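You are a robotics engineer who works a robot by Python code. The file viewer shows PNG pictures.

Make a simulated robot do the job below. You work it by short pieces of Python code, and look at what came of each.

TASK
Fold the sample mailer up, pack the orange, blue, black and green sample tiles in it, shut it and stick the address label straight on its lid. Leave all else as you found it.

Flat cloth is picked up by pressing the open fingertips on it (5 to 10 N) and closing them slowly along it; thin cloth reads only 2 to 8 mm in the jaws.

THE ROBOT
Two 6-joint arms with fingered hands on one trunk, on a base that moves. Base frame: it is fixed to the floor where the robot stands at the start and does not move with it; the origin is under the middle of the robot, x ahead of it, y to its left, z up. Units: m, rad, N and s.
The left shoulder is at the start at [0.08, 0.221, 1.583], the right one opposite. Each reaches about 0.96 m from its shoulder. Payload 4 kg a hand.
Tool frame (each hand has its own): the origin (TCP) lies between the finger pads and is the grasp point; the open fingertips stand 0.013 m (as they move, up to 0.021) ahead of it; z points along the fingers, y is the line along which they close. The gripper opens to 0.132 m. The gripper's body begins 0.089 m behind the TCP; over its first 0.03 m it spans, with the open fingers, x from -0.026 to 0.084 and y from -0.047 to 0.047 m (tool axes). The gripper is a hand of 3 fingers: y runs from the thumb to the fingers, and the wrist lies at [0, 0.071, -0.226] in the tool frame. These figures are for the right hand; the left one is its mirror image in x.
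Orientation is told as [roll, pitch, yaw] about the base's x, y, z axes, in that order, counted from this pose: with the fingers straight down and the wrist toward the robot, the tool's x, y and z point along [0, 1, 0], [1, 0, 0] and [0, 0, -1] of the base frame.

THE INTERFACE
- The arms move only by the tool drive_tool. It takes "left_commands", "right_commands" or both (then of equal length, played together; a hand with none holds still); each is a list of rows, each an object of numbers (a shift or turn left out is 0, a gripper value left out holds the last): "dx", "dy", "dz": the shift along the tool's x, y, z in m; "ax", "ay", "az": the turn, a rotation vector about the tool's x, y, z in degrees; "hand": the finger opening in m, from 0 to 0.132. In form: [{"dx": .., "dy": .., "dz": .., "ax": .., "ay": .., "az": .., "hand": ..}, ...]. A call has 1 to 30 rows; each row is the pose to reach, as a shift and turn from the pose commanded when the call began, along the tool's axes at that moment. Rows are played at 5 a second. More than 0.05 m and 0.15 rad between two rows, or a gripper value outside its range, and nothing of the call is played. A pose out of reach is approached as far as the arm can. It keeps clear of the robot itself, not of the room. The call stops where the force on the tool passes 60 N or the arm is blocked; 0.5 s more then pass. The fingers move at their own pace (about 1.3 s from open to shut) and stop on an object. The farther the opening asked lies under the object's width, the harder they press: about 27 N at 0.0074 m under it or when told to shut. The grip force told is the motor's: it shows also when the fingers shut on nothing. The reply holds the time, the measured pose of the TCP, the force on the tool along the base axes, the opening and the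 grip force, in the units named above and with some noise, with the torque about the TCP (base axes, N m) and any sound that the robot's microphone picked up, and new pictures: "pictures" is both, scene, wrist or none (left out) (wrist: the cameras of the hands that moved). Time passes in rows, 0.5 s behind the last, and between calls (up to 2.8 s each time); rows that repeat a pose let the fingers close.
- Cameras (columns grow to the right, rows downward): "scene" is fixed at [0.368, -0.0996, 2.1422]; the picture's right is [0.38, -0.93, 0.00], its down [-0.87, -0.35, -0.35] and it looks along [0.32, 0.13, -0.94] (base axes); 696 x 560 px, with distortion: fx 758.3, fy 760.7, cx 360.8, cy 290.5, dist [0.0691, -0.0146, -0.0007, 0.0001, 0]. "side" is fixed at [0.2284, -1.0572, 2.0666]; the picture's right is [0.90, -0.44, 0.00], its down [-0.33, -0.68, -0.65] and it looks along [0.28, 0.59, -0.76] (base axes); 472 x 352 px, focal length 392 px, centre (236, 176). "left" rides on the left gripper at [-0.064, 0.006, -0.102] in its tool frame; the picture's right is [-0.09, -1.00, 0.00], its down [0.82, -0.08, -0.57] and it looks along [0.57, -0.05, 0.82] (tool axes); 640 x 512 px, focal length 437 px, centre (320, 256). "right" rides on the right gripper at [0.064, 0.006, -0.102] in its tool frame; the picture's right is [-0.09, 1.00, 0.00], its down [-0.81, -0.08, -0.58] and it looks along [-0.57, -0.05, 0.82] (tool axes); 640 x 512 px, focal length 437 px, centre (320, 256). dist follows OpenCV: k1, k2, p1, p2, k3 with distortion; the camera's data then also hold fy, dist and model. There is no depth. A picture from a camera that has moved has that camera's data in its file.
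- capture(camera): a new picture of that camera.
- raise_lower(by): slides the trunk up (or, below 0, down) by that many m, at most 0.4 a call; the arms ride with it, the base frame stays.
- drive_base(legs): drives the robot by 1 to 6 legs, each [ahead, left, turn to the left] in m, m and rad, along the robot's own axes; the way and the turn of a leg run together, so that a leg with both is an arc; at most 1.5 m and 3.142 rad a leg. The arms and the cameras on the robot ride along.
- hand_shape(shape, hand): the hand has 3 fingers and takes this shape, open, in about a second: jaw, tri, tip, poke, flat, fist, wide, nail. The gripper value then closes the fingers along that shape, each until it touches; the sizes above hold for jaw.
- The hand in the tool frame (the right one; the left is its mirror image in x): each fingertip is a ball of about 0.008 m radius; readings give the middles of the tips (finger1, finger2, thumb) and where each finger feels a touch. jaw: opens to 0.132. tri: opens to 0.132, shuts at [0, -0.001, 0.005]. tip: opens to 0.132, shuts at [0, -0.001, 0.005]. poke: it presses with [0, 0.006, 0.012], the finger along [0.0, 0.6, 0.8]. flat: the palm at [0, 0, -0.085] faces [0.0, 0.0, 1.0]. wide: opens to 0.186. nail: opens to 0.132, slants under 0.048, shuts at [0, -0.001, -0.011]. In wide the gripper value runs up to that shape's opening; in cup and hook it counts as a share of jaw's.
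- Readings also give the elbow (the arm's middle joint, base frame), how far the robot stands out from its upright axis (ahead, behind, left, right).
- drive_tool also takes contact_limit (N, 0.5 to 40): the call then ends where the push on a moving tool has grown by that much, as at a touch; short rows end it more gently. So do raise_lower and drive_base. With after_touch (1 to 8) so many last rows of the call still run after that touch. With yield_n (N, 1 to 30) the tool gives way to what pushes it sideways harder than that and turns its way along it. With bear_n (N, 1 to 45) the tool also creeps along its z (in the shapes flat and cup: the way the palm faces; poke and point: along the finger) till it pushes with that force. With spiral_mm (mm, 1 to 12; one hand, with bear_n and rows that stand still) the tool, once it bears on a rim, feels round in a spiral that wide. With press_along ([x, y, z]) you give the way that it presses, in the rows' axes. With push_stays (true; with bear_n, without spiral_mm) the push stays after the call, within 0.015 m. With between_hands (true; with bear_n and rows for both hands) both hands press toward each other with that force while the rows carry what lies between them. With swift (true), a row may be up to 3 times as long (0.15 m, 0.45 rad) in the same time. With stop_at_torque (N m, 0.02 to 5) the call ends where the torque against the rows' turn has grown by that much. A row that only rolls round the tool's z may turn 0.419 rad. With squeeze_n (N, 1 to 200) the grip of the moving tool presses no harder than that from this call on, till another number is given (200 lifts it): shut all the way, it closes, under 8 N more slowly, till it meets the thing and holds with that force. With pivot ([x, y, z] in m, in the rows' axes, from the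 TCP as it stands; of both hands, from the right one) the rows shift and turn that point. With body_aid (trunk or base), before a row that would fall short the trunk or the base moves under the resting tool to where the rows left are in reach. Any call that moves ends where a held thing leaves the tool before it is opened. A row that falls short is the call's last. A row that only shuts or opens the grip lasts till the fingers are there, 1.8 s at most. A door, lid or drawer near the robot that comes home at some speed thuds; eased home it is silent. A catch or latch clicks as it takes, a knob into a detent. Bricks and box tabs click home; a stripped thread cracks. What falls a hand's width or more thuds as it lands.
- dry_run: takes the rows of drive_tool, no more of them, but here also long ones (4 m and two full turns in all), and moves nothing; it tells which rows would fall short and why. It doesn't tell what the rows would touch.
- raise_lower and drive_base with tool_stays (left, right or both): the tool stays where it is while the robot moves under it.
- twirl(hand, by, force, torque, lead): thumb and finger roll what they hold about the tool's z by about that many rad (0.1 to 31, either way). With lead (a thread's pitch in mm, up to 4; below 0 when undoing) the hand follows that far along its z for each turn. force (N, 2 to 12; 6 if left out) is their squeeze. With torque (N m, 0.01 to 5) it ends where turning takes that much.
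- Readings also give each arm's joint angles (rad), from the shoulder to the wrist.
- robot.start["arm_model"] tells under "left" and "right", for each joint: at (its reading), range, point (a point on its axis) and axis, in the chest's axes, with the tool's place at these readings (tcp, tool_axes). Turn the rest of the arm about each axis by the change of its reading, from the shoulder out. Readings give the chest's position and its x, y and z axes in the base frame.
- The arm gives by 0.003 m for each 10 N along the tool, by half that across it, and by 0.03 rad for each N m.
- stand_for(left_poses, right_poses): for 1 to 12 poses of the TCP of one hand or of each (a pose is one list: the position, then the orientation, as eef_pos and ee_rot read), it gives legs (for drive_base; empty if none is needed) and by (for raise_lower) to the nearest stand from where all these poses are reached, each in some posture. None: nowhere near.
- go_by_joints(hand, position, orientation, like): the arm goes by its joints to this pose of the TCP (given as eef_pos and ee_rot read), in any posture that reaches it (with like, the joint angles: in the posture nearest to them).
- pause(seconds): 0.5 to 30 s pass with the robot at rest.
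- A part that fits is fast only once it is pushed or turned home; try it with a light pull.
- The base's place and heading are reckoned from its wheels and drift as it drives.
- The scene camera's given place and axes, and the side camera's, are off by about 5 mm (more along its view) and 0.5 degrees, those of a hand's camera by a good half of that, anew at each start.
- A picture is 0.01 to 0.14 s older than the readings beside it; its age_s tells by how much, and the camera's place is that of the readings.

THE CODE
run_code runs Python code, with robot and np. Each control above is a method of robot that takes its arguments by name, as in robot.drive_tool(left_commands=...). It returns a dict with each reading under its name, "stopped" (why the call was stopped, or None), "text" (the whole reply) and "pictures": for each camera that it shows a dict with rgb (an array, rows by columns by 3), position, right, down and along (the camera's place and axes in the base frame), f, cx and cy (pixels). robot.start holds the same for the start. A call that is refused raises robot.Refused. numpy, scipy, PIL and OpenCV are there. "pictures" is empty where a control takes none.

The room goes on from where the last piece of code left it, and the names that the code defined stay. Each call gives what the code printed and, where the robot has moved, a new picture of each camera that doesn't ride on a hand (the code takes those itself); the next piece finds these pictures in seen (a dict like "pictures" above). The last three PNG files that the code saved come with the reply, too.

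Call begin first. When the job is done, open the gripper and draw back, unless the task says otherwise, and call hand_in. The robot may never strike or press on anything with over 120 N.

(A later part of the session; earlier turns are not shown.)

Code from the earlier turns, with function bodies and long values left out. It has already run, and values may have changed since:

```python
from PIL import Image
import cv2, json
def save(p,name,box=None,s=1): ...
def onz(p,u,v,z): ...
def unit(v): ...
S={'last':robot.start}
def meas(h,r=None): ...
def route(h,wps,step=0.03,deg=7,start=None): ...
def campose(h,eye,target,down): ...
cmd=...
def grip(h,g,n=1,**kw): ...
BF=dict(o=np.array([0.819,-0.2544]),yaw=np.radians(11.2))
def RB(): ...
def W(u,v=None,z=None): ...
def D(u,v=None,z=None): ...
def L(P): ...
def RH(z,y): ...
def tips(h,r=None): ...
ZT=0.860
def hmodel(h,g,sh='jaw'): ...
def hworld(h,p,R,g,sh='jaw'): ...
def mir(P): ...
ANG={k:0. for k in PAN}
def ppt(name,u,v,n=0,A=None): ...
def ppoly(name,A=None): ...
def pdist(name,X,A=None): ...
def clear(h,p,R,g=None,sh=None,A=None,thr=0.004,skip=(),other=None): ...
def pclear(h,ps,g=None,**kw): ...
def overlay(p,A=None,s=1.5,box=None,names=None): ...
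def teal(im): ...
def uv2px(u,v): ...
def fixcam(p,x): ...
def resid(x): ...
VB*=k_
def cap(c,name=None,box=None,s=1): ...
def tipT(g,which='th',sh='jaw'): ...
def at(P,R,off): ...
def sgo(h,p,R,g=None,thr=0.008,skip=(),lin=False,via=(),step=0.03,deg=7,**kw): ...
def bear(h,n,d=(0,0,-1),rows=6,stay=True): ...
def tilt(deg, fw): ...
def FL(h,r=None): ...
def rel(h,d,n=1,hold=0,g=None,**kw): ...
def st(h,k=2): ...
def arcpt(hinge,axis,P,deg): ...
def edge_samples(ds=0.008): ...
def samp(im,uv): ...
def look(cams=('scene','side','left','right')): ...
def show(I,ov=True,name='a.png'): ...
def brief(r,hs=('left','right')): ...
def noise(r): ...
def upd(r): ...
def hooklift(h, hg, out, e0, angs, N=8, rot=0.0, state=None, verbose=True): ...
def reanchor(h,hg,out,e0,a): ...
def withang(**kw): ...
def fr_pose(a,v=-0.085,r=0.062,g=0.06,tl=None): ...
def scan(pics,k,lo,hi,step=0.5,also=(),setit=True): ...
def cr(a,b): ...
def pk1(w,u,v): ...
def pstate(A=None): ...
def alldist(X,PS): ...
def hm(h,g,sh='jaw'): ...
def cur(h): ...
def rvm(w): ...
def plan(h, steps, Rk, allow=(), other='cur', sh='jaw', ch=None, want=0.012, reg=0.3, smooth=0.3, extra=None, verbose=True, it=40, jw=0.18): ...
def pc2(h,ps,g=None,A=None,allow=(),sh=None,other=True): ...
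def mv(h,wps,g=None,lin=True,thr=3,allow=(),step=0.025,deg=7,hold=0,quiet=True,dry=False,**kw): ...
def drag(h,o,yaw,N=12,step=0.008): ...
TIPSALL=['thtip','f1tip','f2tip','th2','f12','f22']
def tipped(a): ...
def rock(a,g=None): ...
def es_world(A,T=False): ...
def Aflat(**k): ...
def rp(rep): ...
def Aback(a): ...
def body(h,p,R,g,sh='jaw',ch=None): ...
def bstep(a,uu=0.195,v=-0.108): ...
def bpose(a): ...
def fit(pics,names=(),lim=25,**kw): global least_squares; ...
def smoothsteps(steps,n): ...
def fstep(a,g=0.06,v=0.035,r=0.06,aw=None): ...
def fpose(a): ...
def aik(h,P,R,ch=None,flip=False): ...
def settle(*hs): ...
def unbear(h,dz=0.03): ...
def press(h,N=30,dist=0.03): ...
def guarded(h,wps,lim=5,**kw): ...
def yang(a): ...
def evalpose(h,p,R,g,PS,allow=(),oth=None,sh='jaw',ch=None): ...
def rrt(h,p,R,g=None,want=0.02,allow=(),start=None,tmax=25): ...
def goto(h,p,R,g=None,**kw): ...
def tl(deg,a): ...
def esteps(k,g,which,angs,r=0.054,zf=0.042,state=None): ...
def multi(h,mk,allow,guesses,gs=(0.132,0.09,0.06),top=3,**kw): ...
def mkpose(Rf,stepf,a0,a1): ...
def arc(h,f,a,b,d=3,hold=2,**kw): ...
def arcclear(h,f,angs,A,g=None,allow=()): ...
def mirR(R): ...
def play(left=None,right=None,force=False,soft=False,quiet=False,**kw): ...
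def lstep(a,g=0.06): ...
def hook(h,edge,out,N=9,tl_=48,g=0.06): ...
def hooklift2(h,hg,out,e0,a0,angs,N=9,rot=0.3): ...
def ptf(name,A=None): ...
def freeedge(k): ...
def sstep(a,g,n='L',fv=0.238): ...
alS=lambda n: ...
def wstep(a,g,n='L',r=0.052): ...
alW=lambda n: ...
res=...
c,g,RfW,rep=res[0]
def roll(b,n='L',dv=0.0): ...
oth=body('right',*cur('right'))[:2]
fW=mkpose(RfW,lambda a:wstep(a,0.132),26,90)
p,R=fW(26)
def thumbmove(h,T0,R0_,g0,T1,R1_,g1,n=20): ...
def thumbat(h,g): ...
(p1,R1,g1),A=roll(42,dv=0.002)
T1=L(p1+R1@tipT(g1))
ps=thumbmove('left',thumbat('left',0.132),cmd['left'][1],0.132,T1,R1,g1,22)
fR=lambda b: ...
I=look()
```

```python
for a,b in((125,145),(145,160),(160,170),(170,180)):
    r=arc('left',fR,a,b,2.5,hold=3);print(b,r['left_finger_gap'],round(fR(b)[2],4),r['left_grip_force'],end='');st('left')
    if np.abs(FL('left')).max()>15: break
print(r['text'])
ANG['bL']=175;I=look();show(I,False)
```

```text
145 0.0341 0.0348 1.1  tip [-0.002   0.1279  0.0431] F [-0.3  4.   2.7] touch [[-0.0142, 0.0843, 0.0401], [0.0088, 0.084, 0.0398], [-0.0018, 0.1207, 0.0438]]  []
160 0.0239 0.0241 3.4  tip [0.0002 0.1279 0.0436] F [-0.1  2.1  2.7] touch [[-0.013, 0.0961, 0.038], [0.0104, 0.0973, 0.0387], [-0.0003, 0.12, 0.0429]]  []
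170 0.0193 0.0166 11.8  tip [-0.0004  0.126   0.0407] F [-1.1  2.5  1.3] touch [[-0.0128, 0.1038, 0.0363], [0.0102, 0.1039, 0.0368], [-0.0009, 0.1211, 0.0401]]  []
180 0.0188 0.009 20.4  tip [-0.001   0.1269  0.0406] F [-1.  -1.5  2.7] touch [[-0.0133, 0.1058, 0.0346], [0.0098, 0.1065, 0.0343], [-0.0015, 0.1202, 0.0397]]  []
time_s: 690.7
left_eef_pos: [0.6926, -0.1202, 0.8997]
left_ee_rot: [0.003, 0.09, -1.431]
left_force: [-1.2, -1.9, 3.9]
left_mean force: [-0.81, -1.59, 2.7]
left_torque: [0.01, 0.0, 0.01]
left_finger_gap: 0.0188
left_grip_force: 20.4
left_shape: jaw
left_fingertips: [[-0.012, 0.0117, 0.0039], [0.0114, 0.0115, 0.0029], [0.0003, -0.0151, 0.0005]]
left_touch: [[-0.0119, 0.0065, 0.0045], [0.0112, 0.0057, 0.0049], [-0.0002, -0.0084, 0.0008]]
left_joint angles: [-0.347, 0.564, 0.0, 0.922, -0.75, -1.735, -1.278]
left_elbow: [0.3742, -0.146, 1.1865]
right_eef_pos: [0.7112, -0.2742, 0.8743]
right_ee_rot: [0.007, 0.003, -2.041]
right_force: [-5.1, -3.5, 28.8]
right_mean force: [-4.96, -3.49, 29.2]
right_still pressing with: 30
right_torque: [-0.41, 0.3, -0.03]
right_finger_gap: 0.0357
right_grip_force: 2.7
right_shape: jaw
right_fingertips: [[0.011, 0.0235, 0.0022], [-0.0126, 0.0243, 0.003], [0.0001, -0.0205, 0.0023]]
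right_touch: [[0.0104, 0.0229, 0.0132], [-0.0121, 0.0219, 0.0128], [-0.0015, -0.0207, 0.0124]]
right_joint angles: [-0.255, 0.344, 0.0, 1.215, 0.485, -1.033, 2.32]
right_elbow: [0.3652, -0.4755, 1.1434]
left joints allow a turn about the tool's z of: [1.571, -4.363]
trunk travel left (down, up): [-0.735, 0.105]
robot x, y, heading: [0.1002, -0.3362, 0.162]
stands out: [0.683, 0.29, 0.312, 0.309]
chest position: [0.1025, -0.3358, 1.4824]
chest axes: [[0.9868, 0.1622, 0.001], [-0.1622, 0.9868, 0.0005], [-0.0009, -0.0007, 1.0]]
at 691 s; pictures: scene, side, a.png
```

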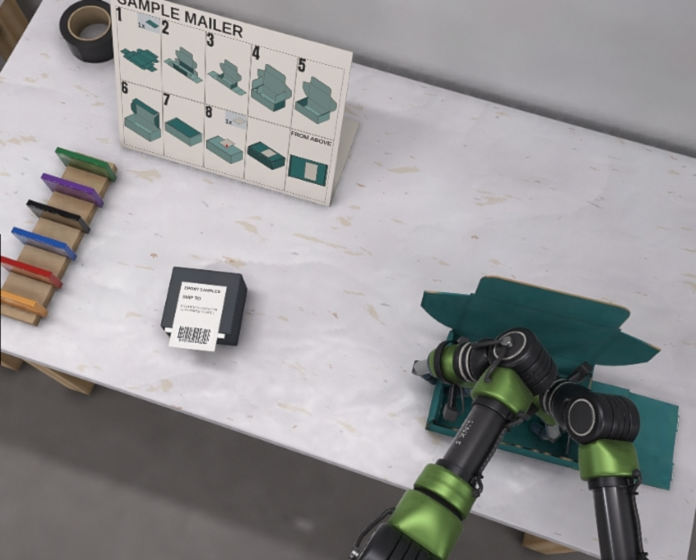

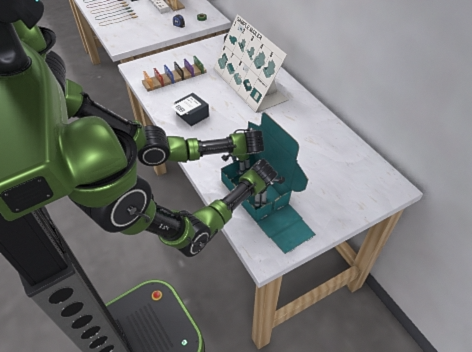

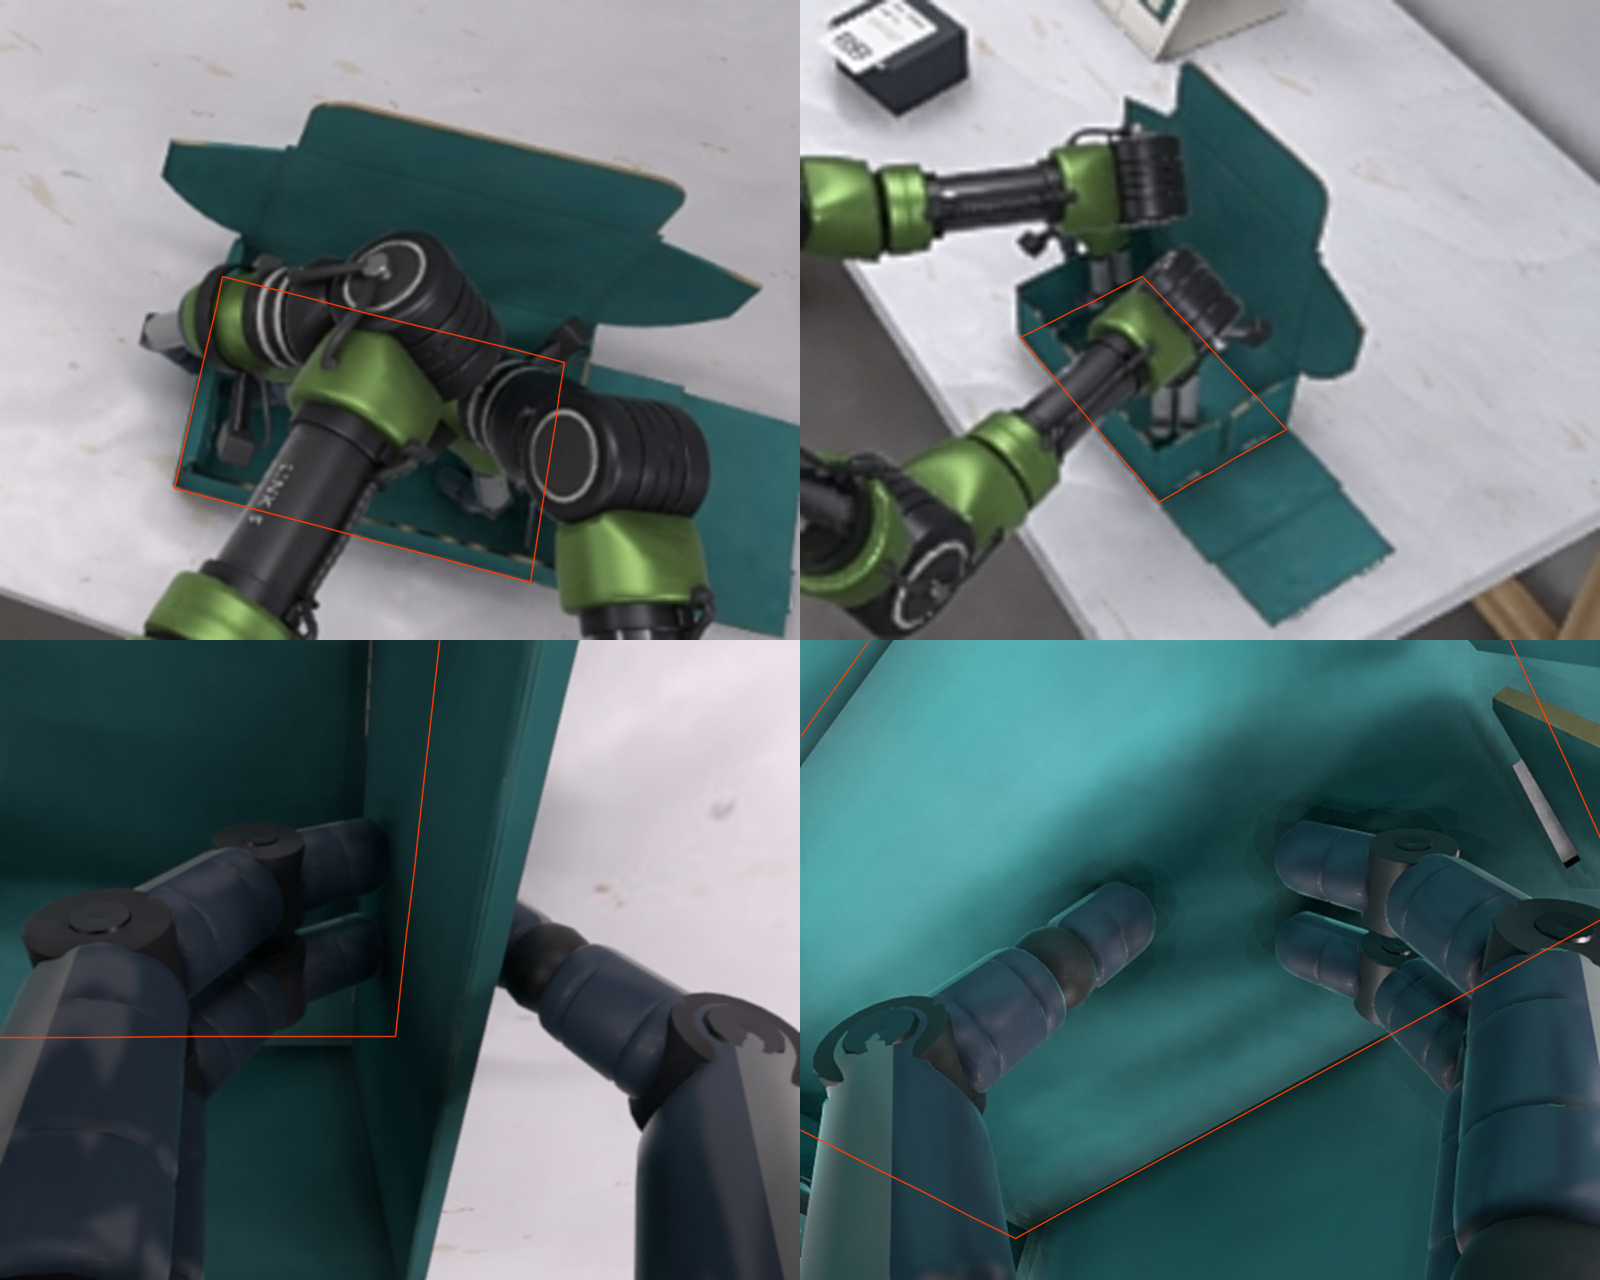

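```python
r=grip('left',0.0,5,squeeze_n=200);st('left');print(tips('left'))
p=cap('left');im=p['rgb'][0:420,150:520].astype(float);Image.fromarray(np.clip((im/255)**0.6*330,0,255).astype(np.uint8)).resize((925,1050),Image.BICUBIC).save('a.png')
```

```text
left L [-0.0009  0.1133  0.0407] F [-1.2 -0.6  2.1] gap 0.0175 g 27.0 q [-0.35  0.56  0.92 -0.75 -1.73 -1.28]
  tip [-0.0004  0.1256  0.0406] F [-1.2 -0.6  2.1] touch [[-0.013, 0.1089, 0.0368], [0.0098, 0.1081, 0.0364], [-0.001, 0.1217, 0.0407]]  []
[[-0.0125  0.1024  0.0366]
 [ 0.0118  0.103   0.0367]
 [-0.0004  0.1256  0.0406]]
at 692 s; pictures: scene, side, a.png
```

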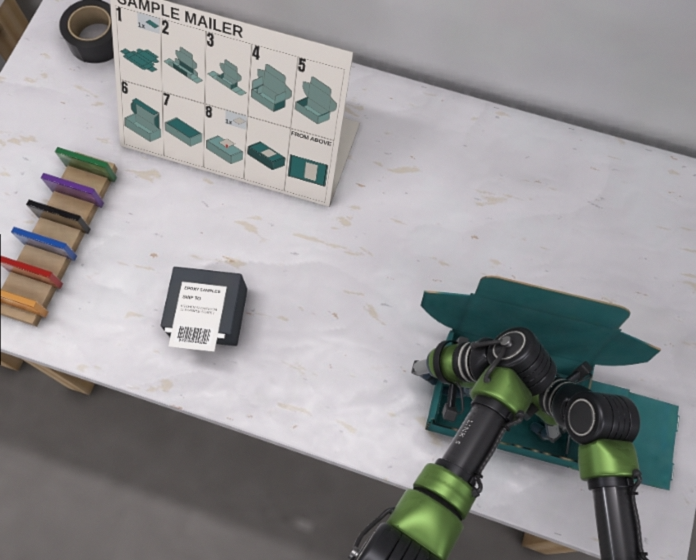

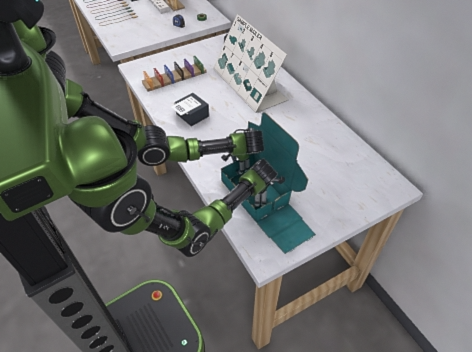

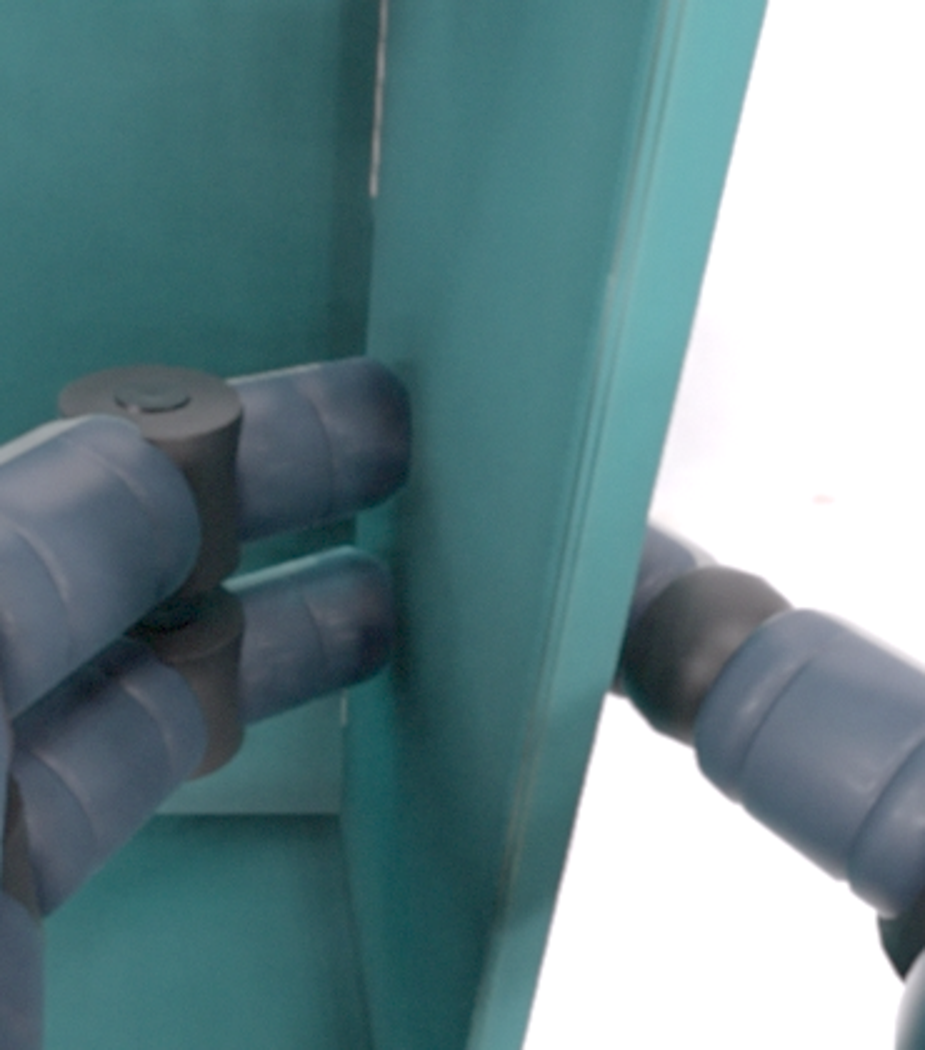

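```python
for uv in[(300,78),(303,5),(286,326),(297,130)]: print(L(onz(p,*uv,ZT+0.003)))
for uv in[(150+612/2.5,275/2.5),(150+700/2.5,275/2.5),(150+500/2.5,900/2.5),(150+560/2.5,900/2.5)]: print(L(onz(p,*uv,ZT+0.081)))
pr=cap('right');save(pr,'a.png',None,1.5)
```

```text
[-0.0244  0.1068  0.003 ]
[-0.0434  0.1065  0.003 ]
[0.0782 0.107  0.003 ]
[-0.0086  0.1068  0.003 ]
[-0.0399  0.1144  0.081 ]
[-0.0402  0.1193  0.081 ]
[0.0104 0.1147 0.081 ]
[0.0105 0.1197 0.081 ]
at 692 s; pictures: a.png
```

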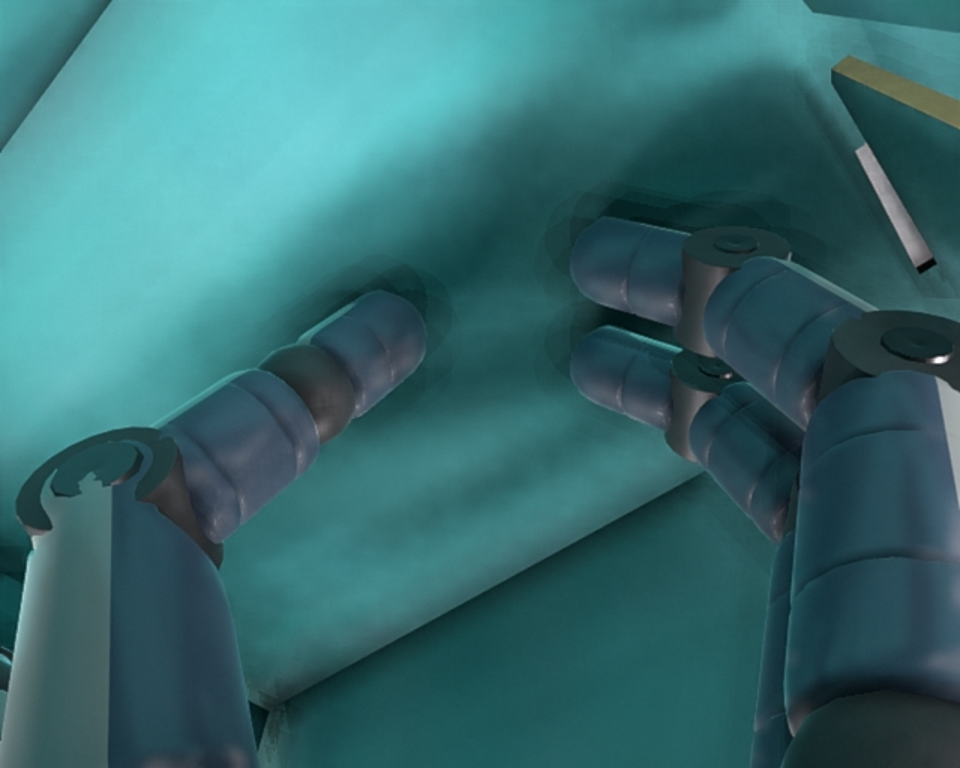

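```python
r=grip('left',0.026,3);st('left')
Rv=RH([0,0,-1],[0,-1,0])
ps=route('left',[(W(0,0.1125,0.0205),Rv)],0.003,1)
r=play(left=ps,contact_limit=10);st('left')
r=grip('left',0.0,6);st('left');print(tips('left'))
p=cap('left');im=p['rgb'][0:420,150:520].astype(float);Image.fromarray(np.clip((im/255)**0.6*330,0,255).astype(np.uint8)).resize((925,1050),Image.BICUBIC).save('a.png')
```

```text
left L [-0.001   0.1149  0.0396] F [-0.6 -0.8  1.1] gap 0.0227 g 0.0 q [-0.34  0.56  0.92 -0.75 -1.73 -1.28]
  tip [-0.0019  0.1297  0.0401] F [-0.6 -0.8  1.1] touch [[-0.0129, 0.1067, 0.0327], [0.0106, 0.1057, 0.0327], [-0.0012, 0.1213, 0.0403]]  []
  left L [-0.0012  0.1115  0.0215] F [-0.1  2.9  3.2] gap 0.0232 g 0.1 q [-0.32  0.55  0.9  -0.66 -1.66 -1.27]
  tip [-0.001   0.1275  0.0203] F [-0.1  2.9  3.2] touch [[-0.0131, 0.1041, 0.0166], [0.0107, 0.1039, 0.0169], [-0.0012, 0.1198, 0.0204]]  []
  left L [-0.0011  0.1145  0.0185] F [1.1 5.6 0.6] gap 0.0173 g 26.7 q [-0.31  0.55  0.9  -0.66 -1.66 -1.27]
  tip [-0.0014  0.1272  0.018 ] F [1.1 5.6 0.6] touch [[-0.0136, 0.112, 0.0158], [0.0097, 0.1124, 0.0167], [-0.0012, 0.1221, 0.0173]]  []
[[-0.0128  0.1063  0.0156]
 [ 0.0104  0.1059  0.017 ]
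 [-0.0014  0.1272  0.018 ]]
at 698 s; pictures: scene, side, a.png
```

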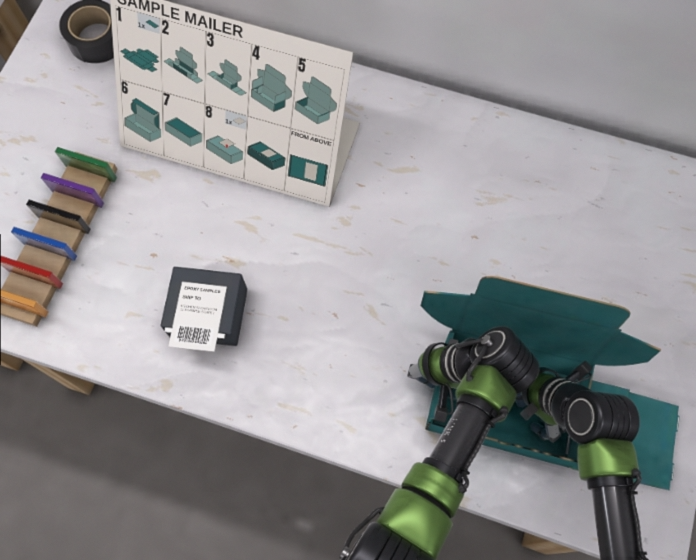

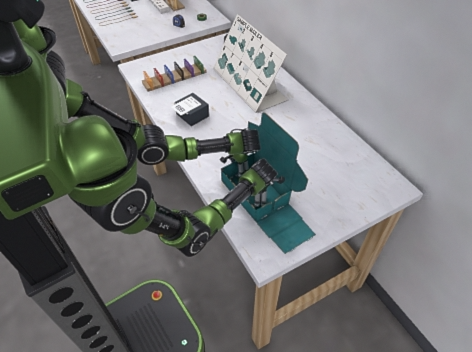

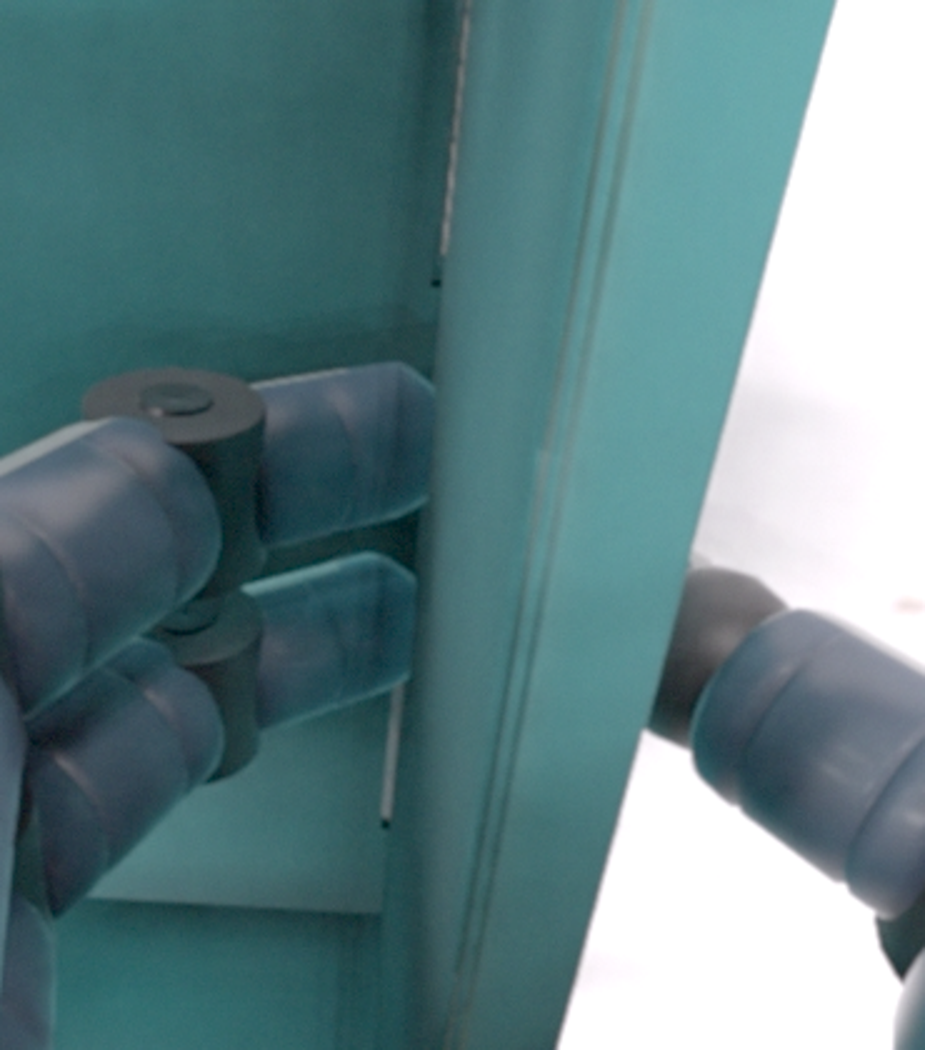

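```python
def bright(p,box=None,s=2.5,gam=0.6,gain=330):
    im=p['rgb'] if box is None else p['rgb'][box[1]:box[3],box[0]:box[2]]
    return cv2.resize(np.clip((im/255.)**gam*gain,0,255).astype(np.uint8),None,fx=s,fy=s,interpolation=cv2.INTER_CUBIC)
r=play(left=[cmd['left']]*6);print(r['text'][:700])
ims=[]
for g_ in(0.02,0.032):
    r=grip('left',g_,4);st('left');ims.append(bright(cap('left'),(150,0,520,420),2.0))
Image.fromarray(np.hstack(ims)).save('a.png')
```

```text
left L [-0.0011  0.1144  0.0185] F [1.1 7.7 0. ] gap 0.0173 g 26.7 q [-0.31  0.55  0.9  -0.66 -1.66 -1.27]
time_s: 699.3
left_eef_pos: [0.6925, -0.1176, 0.8785]
left_ee_rot: [0.001, -0.003, -1.43]
left_force: [-0.1, 7.8, 0.1]
left_mean force: [-0.02, 7.78, 0.03]
left_torque: [-0.03, -0.01, -0.01]
left_finger_gap: 0.0173
left_grip_force: 26.7
left_shape: jaw
left_fingertips: [[-0.0117, 0.0082, 0.0029], [0.0115, 0.0085, 0.0015], [-0.0003, -0.0127, 0.0005]]
left_touch: [[-0.0123, 0.0021, 0.0031], [0.0113, 0.0024, 0.0022], [0.0, -0.0067, 0.0006]]
left_joint angles: [-0.312, 0.55, 0.0, 0.899, -0.665, -1.66, -1.269]
left_elbow: [0.3711, -0.1403, 1.1829]
right_eef_pos: [0.7114, -0.2738, 0.8743]
right_ee_rot: [0.006, -0.002, -2.042]
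right_force: [-4.0, -5.6, 30.0]
right_mean force: [-4.74, -5.64, 30.03]

  left L [-0.0014  0.1145  0.0189] F [1.4 0.7 0.6] gap 0.0199 g 0.1 q [-0.31  0.55  0.91 -0.66 -1.66 -1.27]
  tip [-0.0017  0.129   0.0182] F [1.4 0.7 0.6] touch [[-0.0136, 0.1113, 0.0158], [0.0094, 0.1118, 0.0161], [-0.0016, 0.1208, 0.0178]]  []
  left L [-0.0017  0.1144  0.0179] F [ 0.2 -0.2  0.2] gap 0.0313 g 0.1 q [-0.31  0.55  0.9  -0.66 -1.66 -1.27]
  tip [-0.0016  0.1394  0.0144] F [ 0.2 -0.2  0.2] touch [None, [0.0089, 0.0967, 0.0119], None]  []
at 703 s; pictures: scene, side, a.png
```

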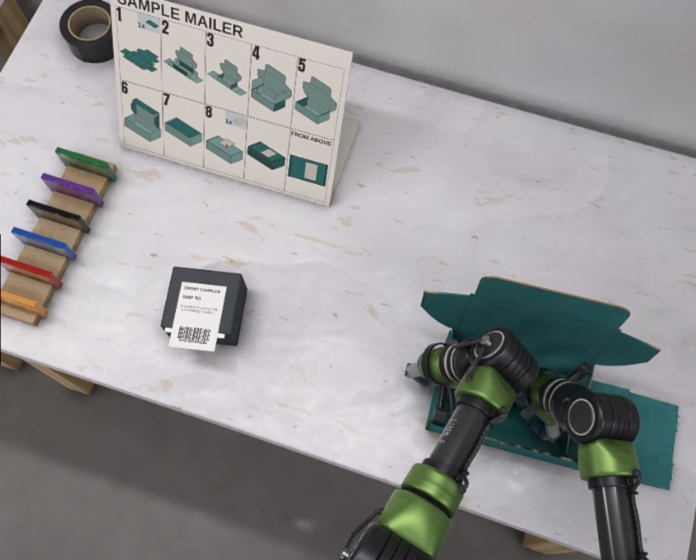

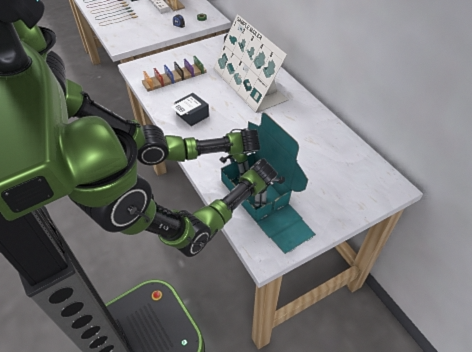

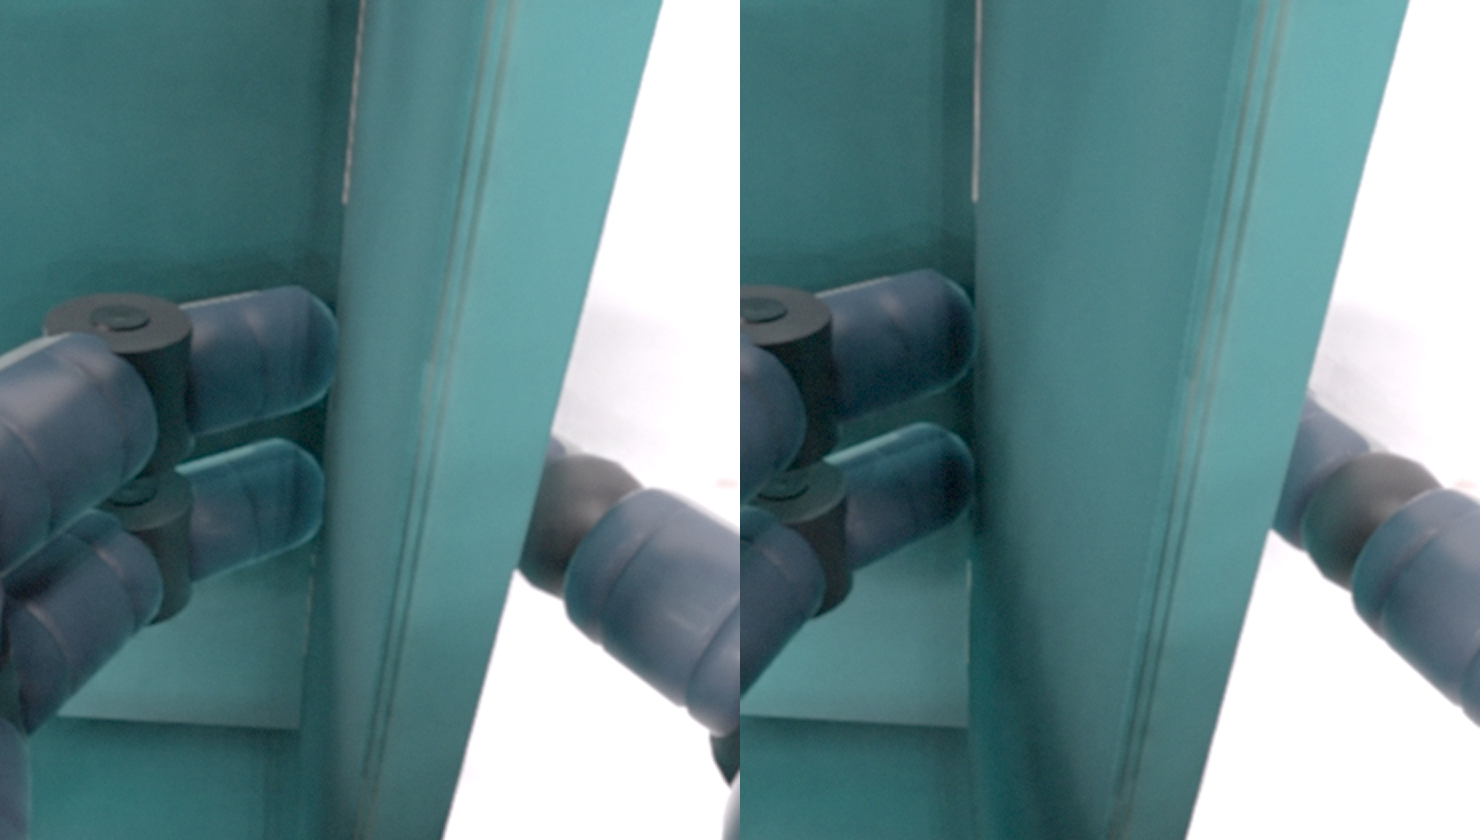

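```python
r=grip('left',0.0,5);st('left')
ANG.update(sideL=90,bL=178)
unbear('right',0.03)
def viewposes(h,eye,tg,g=None,angs=range(0,360,12),minc=10):
    o='left' if h=='right' else 'right';oth=body(o,*cur(o))[:2];PS=pstate();g=S['last'][h+'_finger_gap'] if g is None else g;eye=W(eye);tg=W(tg);al=unit(tg-eye);e1=unit(np.cross(al,[0.3,0.2,1]));e2=np.cross(al,e1);out=[];q0=np.array(S['last'][h+'_joint angles'])
    for a in angs:
        p,R=campose(h,eye,tg,e1*np.cos(np.radians(a))+e2*np.sin(np.radians(a)));d,w,q,mg=evalpose(h,p,R,g,PS,(),oth)
        if w[0]>minc and mg.min()>0.08: out.append((np.abs(q-q0).sum()-min(w[0],30)*0.05,p,R,w))
    out.sort(key=lambda t:t[0]);return out
for eye in[(-0.2,0.10,0.10),(-0.22,0.08,0.12),(-0.25,0.06,0.12),(-0.2,0.03,0.13)]:
    vp=viewposes('right',eye,(-0.07,0.116,0.07),0.132);print(eye,[(round(v[0],1),v[3]) for v in vp[:2]])
```

```text
left L [-0.0014  0.118   0.0154] F [0.3 3.1 0.2] gap 0.0132 g 26.9 q [-0.3   0.55  0.9  -0.67 -1.66 -1.27]
  tip [-0.0022  0.1257  0.0129] F [0.3 3.1 0.2] touch [[-0.0136, 0.1108, 0.0122], [0.0099, 0.1109, 0.0126], [-0.001, 0.1207, 0.013]]  []
  right L [-0.0078 -0.0431  0.0252] F [-0.8  0.3  0.2] gap 0.0345 g 0.1 q [-0.25  0.32  1.28  0.48 -1.07  2.34]
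   | stopped in row 3 (right hand): the held thing left the tool; the commanded pose is now the measured one
Traceback (most recent call last):
  File "code87", line 4, in <module>
    unbear('right',0.03)
    ~~~~~~^^^^^^^^^^^^^^
  File "code63", line 18, in unbear
    rel(h,[0,0,dz],3);settle(h)
    ~~~^^^^^^^^^^^^^^
  File "code27", line 6, in rel
    return play(**{h:ps},quiet=True,**kw)
  File "code70", line 23, in play
    if bad and not soft and 'contact_limit' not in kw: raise Exception('move ended early')
                                                       ^^^^^^^^^^^^^^^^^^^^^^^^^^^^^^^^^^^
Exception: move ended early
at 707 s; pictures: scene, side
```

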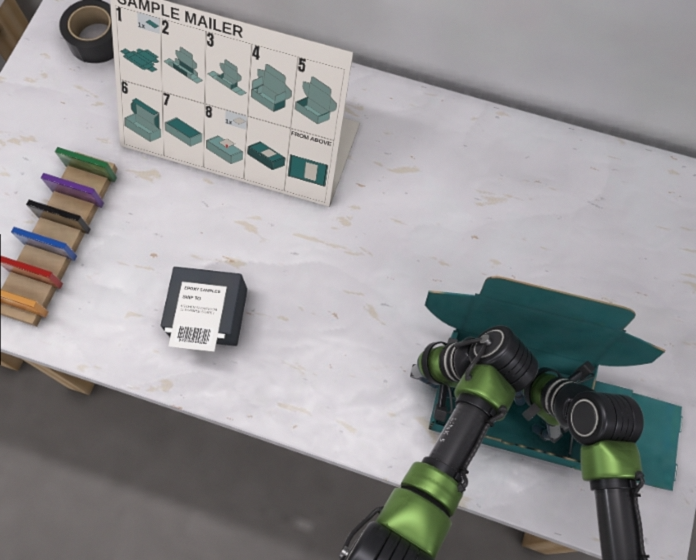

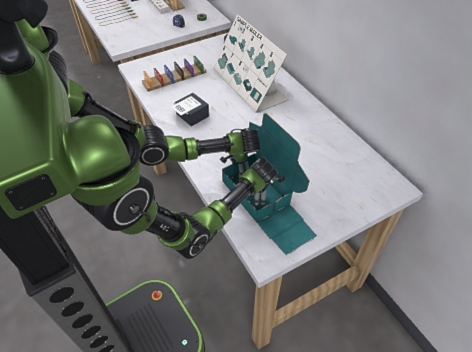

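```python
def unbear(h,dz=0.03):
    z0=meas(h)[0][2]
    for i in range(3):
        rel(h,[0,0,dz-(meas(h)[0][2]-z0) if i else dz],3,soft=True);settle(h)
        if cmd[h][0][2]-z0>dz*0.6: break
rel('right',[0,0,0.015],2);settle('right','left');brief(S['last'])
I=look(('scene','side'));fit(list(I.values()),['back','lid','sideR'])
def viewposes(h,eye,tg,g=None,angs=range(0,360,12),minc=10):
    o='left' if h=='right' else 'right';oth=body(o,*cur(o))[:2];PS=pstate();g=S['last'][h+'_finger_gap'] if g is None else g;eye=W(eye);tg=W(tg);al=unit(tg-eye);e1=unit(np.cross(al,[0.3,0.2,1]));e2=np.cross(al,e1);out=[];q0=np.array(S['last'][h+'_joint angles'])
    for a in angs:
        p,R=campose(h,eye,tg,e1*np.cos(np.radians(a))+e2*np.sin(np.radians(a)));d,w,q,mg=evalpose(h,p,R,g,PS,(),oth)
        if w[0]>minc and mg.min()>0.08: out.append((np.abs(q-q0).sum()-min(w[0],30)*0.05,p,R,w))
    out.sort(key=lambda t:t[0]);return out
for eye in[(-0.2,0.10,0.10),(-0.22,0.08,0.12),(-0.25,0.06,0.12),(-0.2,0.03,0.13),(-0.2,0.0,0.11)]:
    vp=viewposes('right',eye,(-0.07,0.116,0.07),0.132);print(eye,[(round(v[0],1),v[3]) for v in vp[:2]])
show(I)
```

```text
left L [0.0007 0.1146 0.0164] F [-0.  -0.1 -0.2] gap 0.013 g 26.5 q [-0.31  0.54  0.92 -0.66 -1.66 -1.28]
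  right L [-0.0068 -0.0432  0.0398] F [-0.  -0.1 -0.1] gap 0.0342 g 0.0 q [-0.25  0.32  1.33  0.47 -1.11  2.36]
fit n [194, 259] med 0.46 o [ 0.7125 -0.235 ] yaw 7.81 {'back': (85.9, np.int64(14)), 'lid': (-0.3, np.int64(6)), 'sideR': (2.6, np.int64(27))}
(-0.2, 0.1, 0.1) []
(-0.22, 0.08, 0.12) [(np.float64(5.3), (12.6, 'other', 'f1tip'))]
(-0.25, 0.06, 0.12) [(np.float64(3.9), (12.2, 'table', 'thtip')), (np.float64(4.0), (19.5, 'table', 'thtip'))]
(-0.2, 0.03, 0.13) [(np.float64(3.9), (19.9, 'other', 'f1tip')), (np.float64(3.9), (10.6, 'other', 'f1tip'))]
(-0.2, 0.0, 0.11) [(np.float64(4.1), (17.5, 'other', 'f2tip')), (np.float64(4.5), (14.7, 'table', 'body'))]
at 708 s; pictures: scene, side, a.png
```

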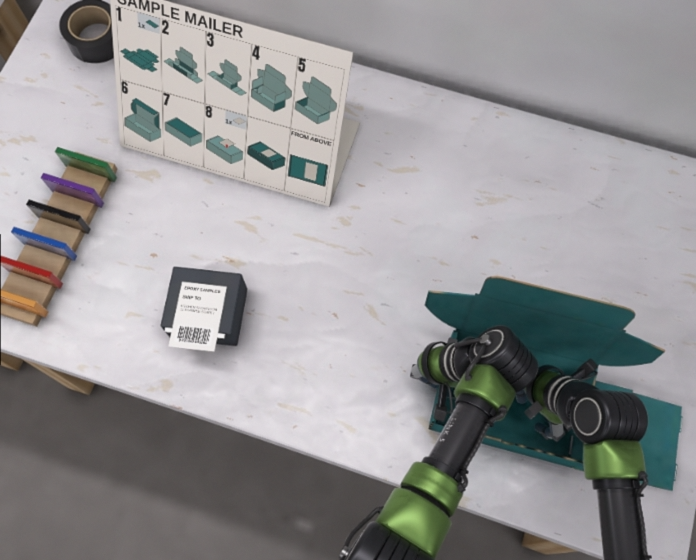

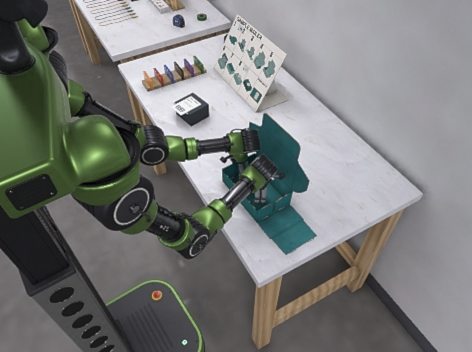

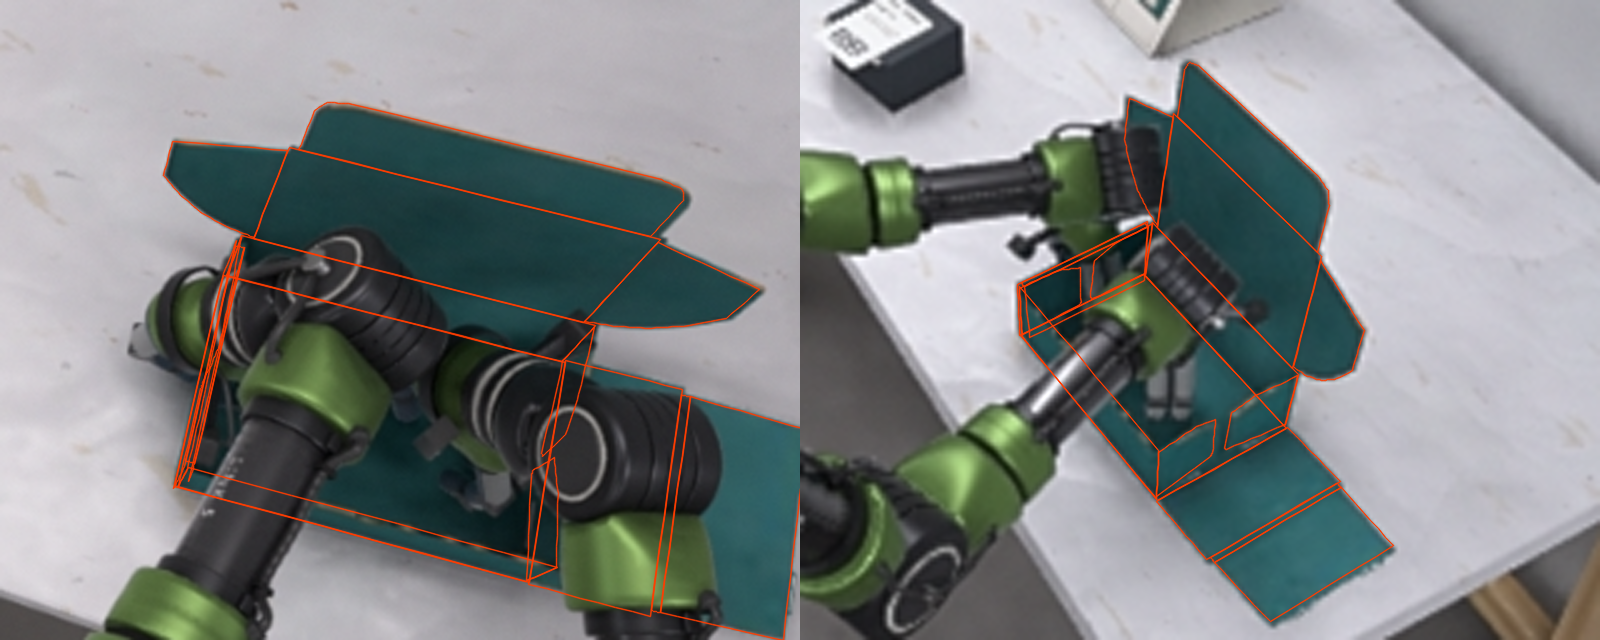

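```python
import inspect
print(st('left')); print(st('right'))
print(ANG, BF)
```

```text
tip [-0.0027  0.1271  0.0152] F [-0.  -0.1 -0.2] touch [[-0.0137, 0.1099, 0.013], [0.0099, 0.1109, 0.0133], [-0.0019, 0.1204, 0.0148]]  []
None
  tip [ 0.0067 -0.0169  0.0361] F [-0.  -0.1 -0.1] touch [None, None, None]  []
None
{'base': 0, 'front': 89, 'back': 85.88093899364847, 'lid': -0.27693773561368673, 'tuck': 0, 'ebL': 92.0, 'efL': 90, 'sideL': 90, 'topL': 44, 'inL': 44, 'wingL': 0.5, 'ebR': 94.0, 'efR': 97.0, 'sideR': 2.6479726177476914, 'topR': 0, 'inR': 0, 'wingR': 1.5, 'dz': 0, 'bL': 178, 'bR': 0.0} {'o': array([ 0.7125, -0.235 ]), 'yaw': np.float64(0.13626938168156053)}
at 708 s; pictures: none, as the robot has not moved
```

```python
rel('right',[0,0,0.08],4); settle('right')
vp=viewposes('right',(-0.25,0.06,0.12),(-0.07,0.116,0.07),0.132)
print([(round(c,2),w) for c,p,R,w in vp[:4]])
c,p,R,w=vp[0]
goto('right',p,R,0.132)
I=cap('right','/tmp/a.png')
```

```text
[(np.float64(3.93), (13.8, 'table', 'thtip')), (np.float64(4.07), (12.2, 'table', 'thtip')), (np.float64(4.17), (19.5, 'table', 'thtip')), (np.float64(4.43), (28.2, 'table', 'body'))]
at 723 s; pictures: scene, side, a.png
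```

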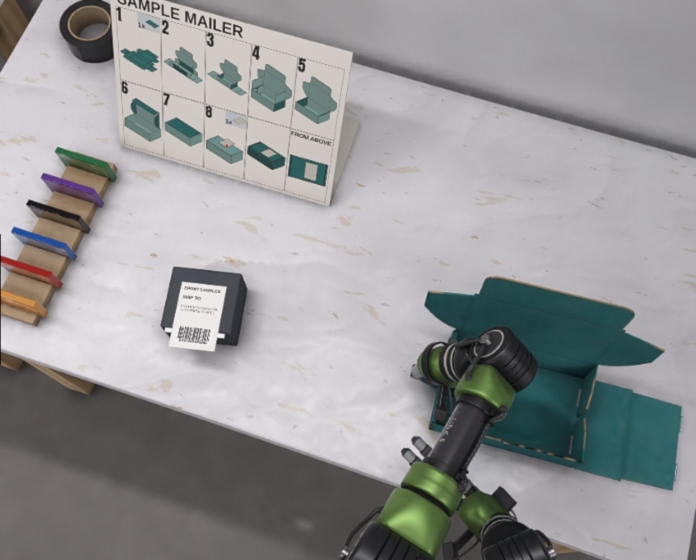

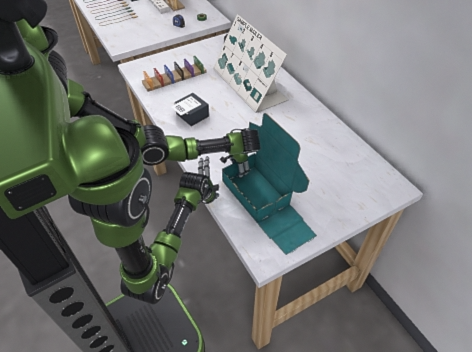

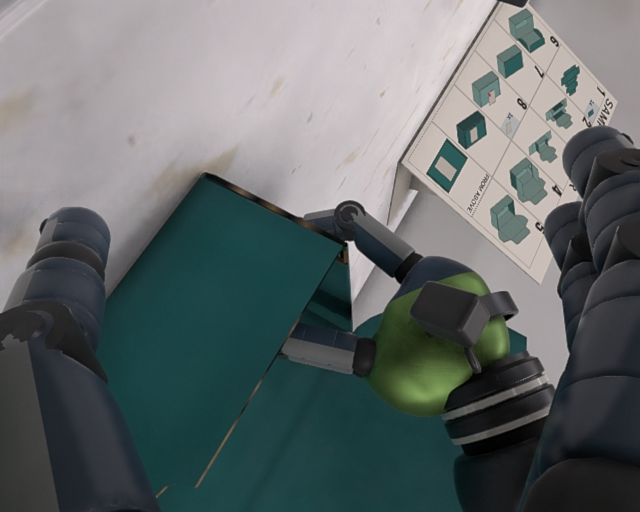

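```python
bright(I,(290,190,400,300),8)
```

```text
at 723 s; pictures: none, as the robot has not moved
```

```python
Image.fromarray(bright(I,(290,190,400,300),8)).save('/tmp/a.png')
J=cap('left');Image.fromarray(bright(J,None,1.5)).save('/tmp/b.png')
```

```text
at 723 s; pictures: a.png, b.png
```

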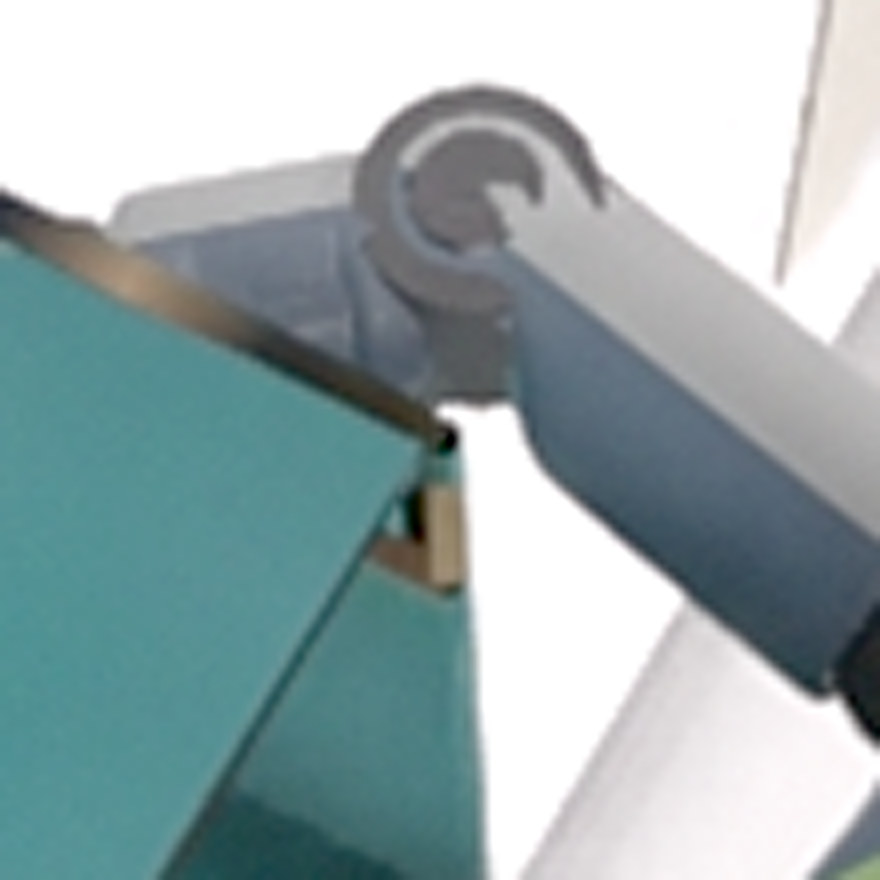

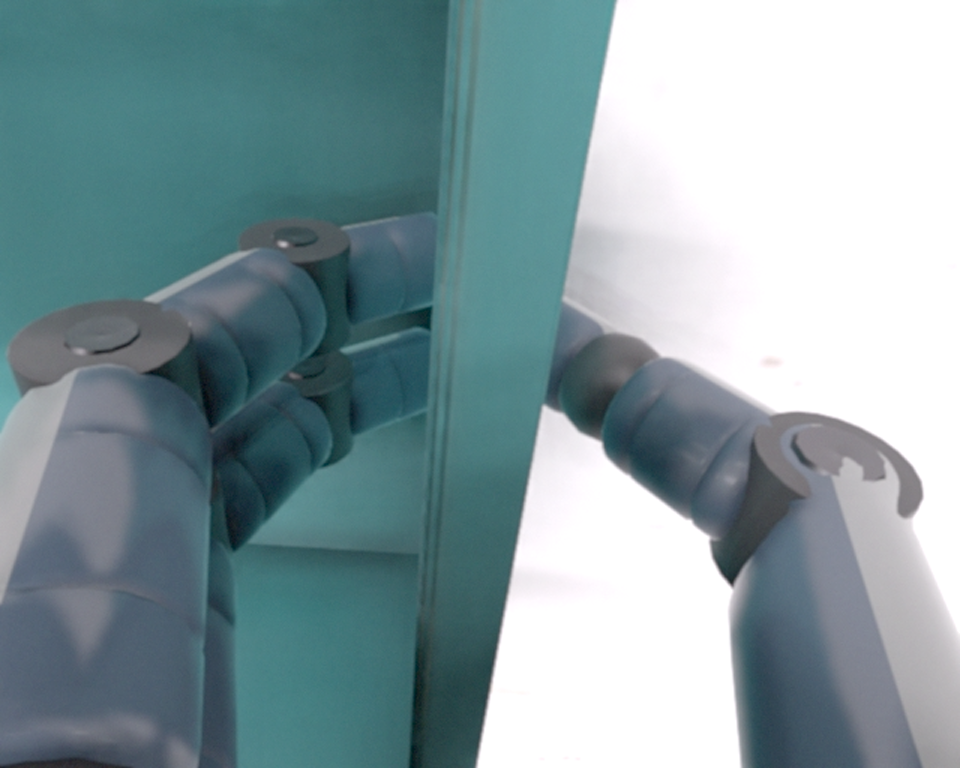

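```python
def prof(): 
    return bright(cap('right'),(310,220,370,290),6)
ims=[prof()]
r=grip('left',0.03,2,quiet=True); ims.append(prof()); print(L(meas('left')[0]),S['last']['left_finger_gap'])
p,R=cmd['left']; play(left=[(W(0,0.1146,0.028),R),(W(0,0.1146,0.04),R),(W(0,0.1146,0.04),R)],quiet=True)
r=grip('left',0.0,3,quiet=True); ims.append(prof()); st('left')
for i in range(5):
    r=rel('left',[0,0,-0.003],2,1,soft=True); st('left'); print(L(meas('left')[0]),S['last']['left_finger_gap']); ims.append(prof())
Image.fromarray(np.vstack([np.hstack(ims[:4]),np.hstack(ims[4:8])])).save('/tmp/a.png')
```

```text
[-0.0027  0.1205  0.0174] 0.0333
  tip [-0.0011  0.1242  0.0412] F [ 0.4  0.3 -0.2] touch [[-0.0135, 0.1093, 0.0384], [0.0095, 0.1096, 0.0378], [-0.0021, 0.1184, 0.0414]]  []
  tip [-0.0014  0.1231  0.0374] F [ 0.9 -0.   0.3] touch [[-0.0135, 0.1087, 0.0343], [0.0095, 0.1086, 0.0353], [-0.0014, 0.1176, 0.0374]]  []
[-0.0017  0.1143  0.0377] 0.0161
  tip [-0.0019  0.1234  0.0357] F [-0.7 -0.6  1.8] touch [[-0.013, 0.1075, 0.0332], [0.0111, 0.108, 0.0334], [-0.0015, 0.117, 0.0353]]  []
[-0.0015  0.1142  0.0364] 0.0146
  tip [-0.0018  0.1234  0.0353] F [-0.3 -0.6  7.5] touch [[-0.0141, 0.1079, 0.0328], [0.0091, 0.1077, 0.033], [-0.0023, 0.1171, 0.0354]]  []
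[-0.0014  0.1142  0.036 ] 0.0146
  tip [-0.0009  0.1237  0.0357] F [-3.2  0.4 14.5] touch [[-0.0127, 0.109, 0.0331], [0.0103, 0.1087, 0.0339], [-0.0003, 0.1178, 0.0357]]  []
[-0.0005  0.1146  0.0364] 0.0147
  tip [0.0002 0.1247 0.0359] F [-3.9  0.4 19.2] touch [[-0.0118, 0.1085, 0.0332], [0.0118, 0.1095, 0.0328], [0.0006, 0.1181, 0.0352]]  []
[0.0003 0.115  0.0357] 0.0158
at 732 s; pictures: scene, side, a.png
```

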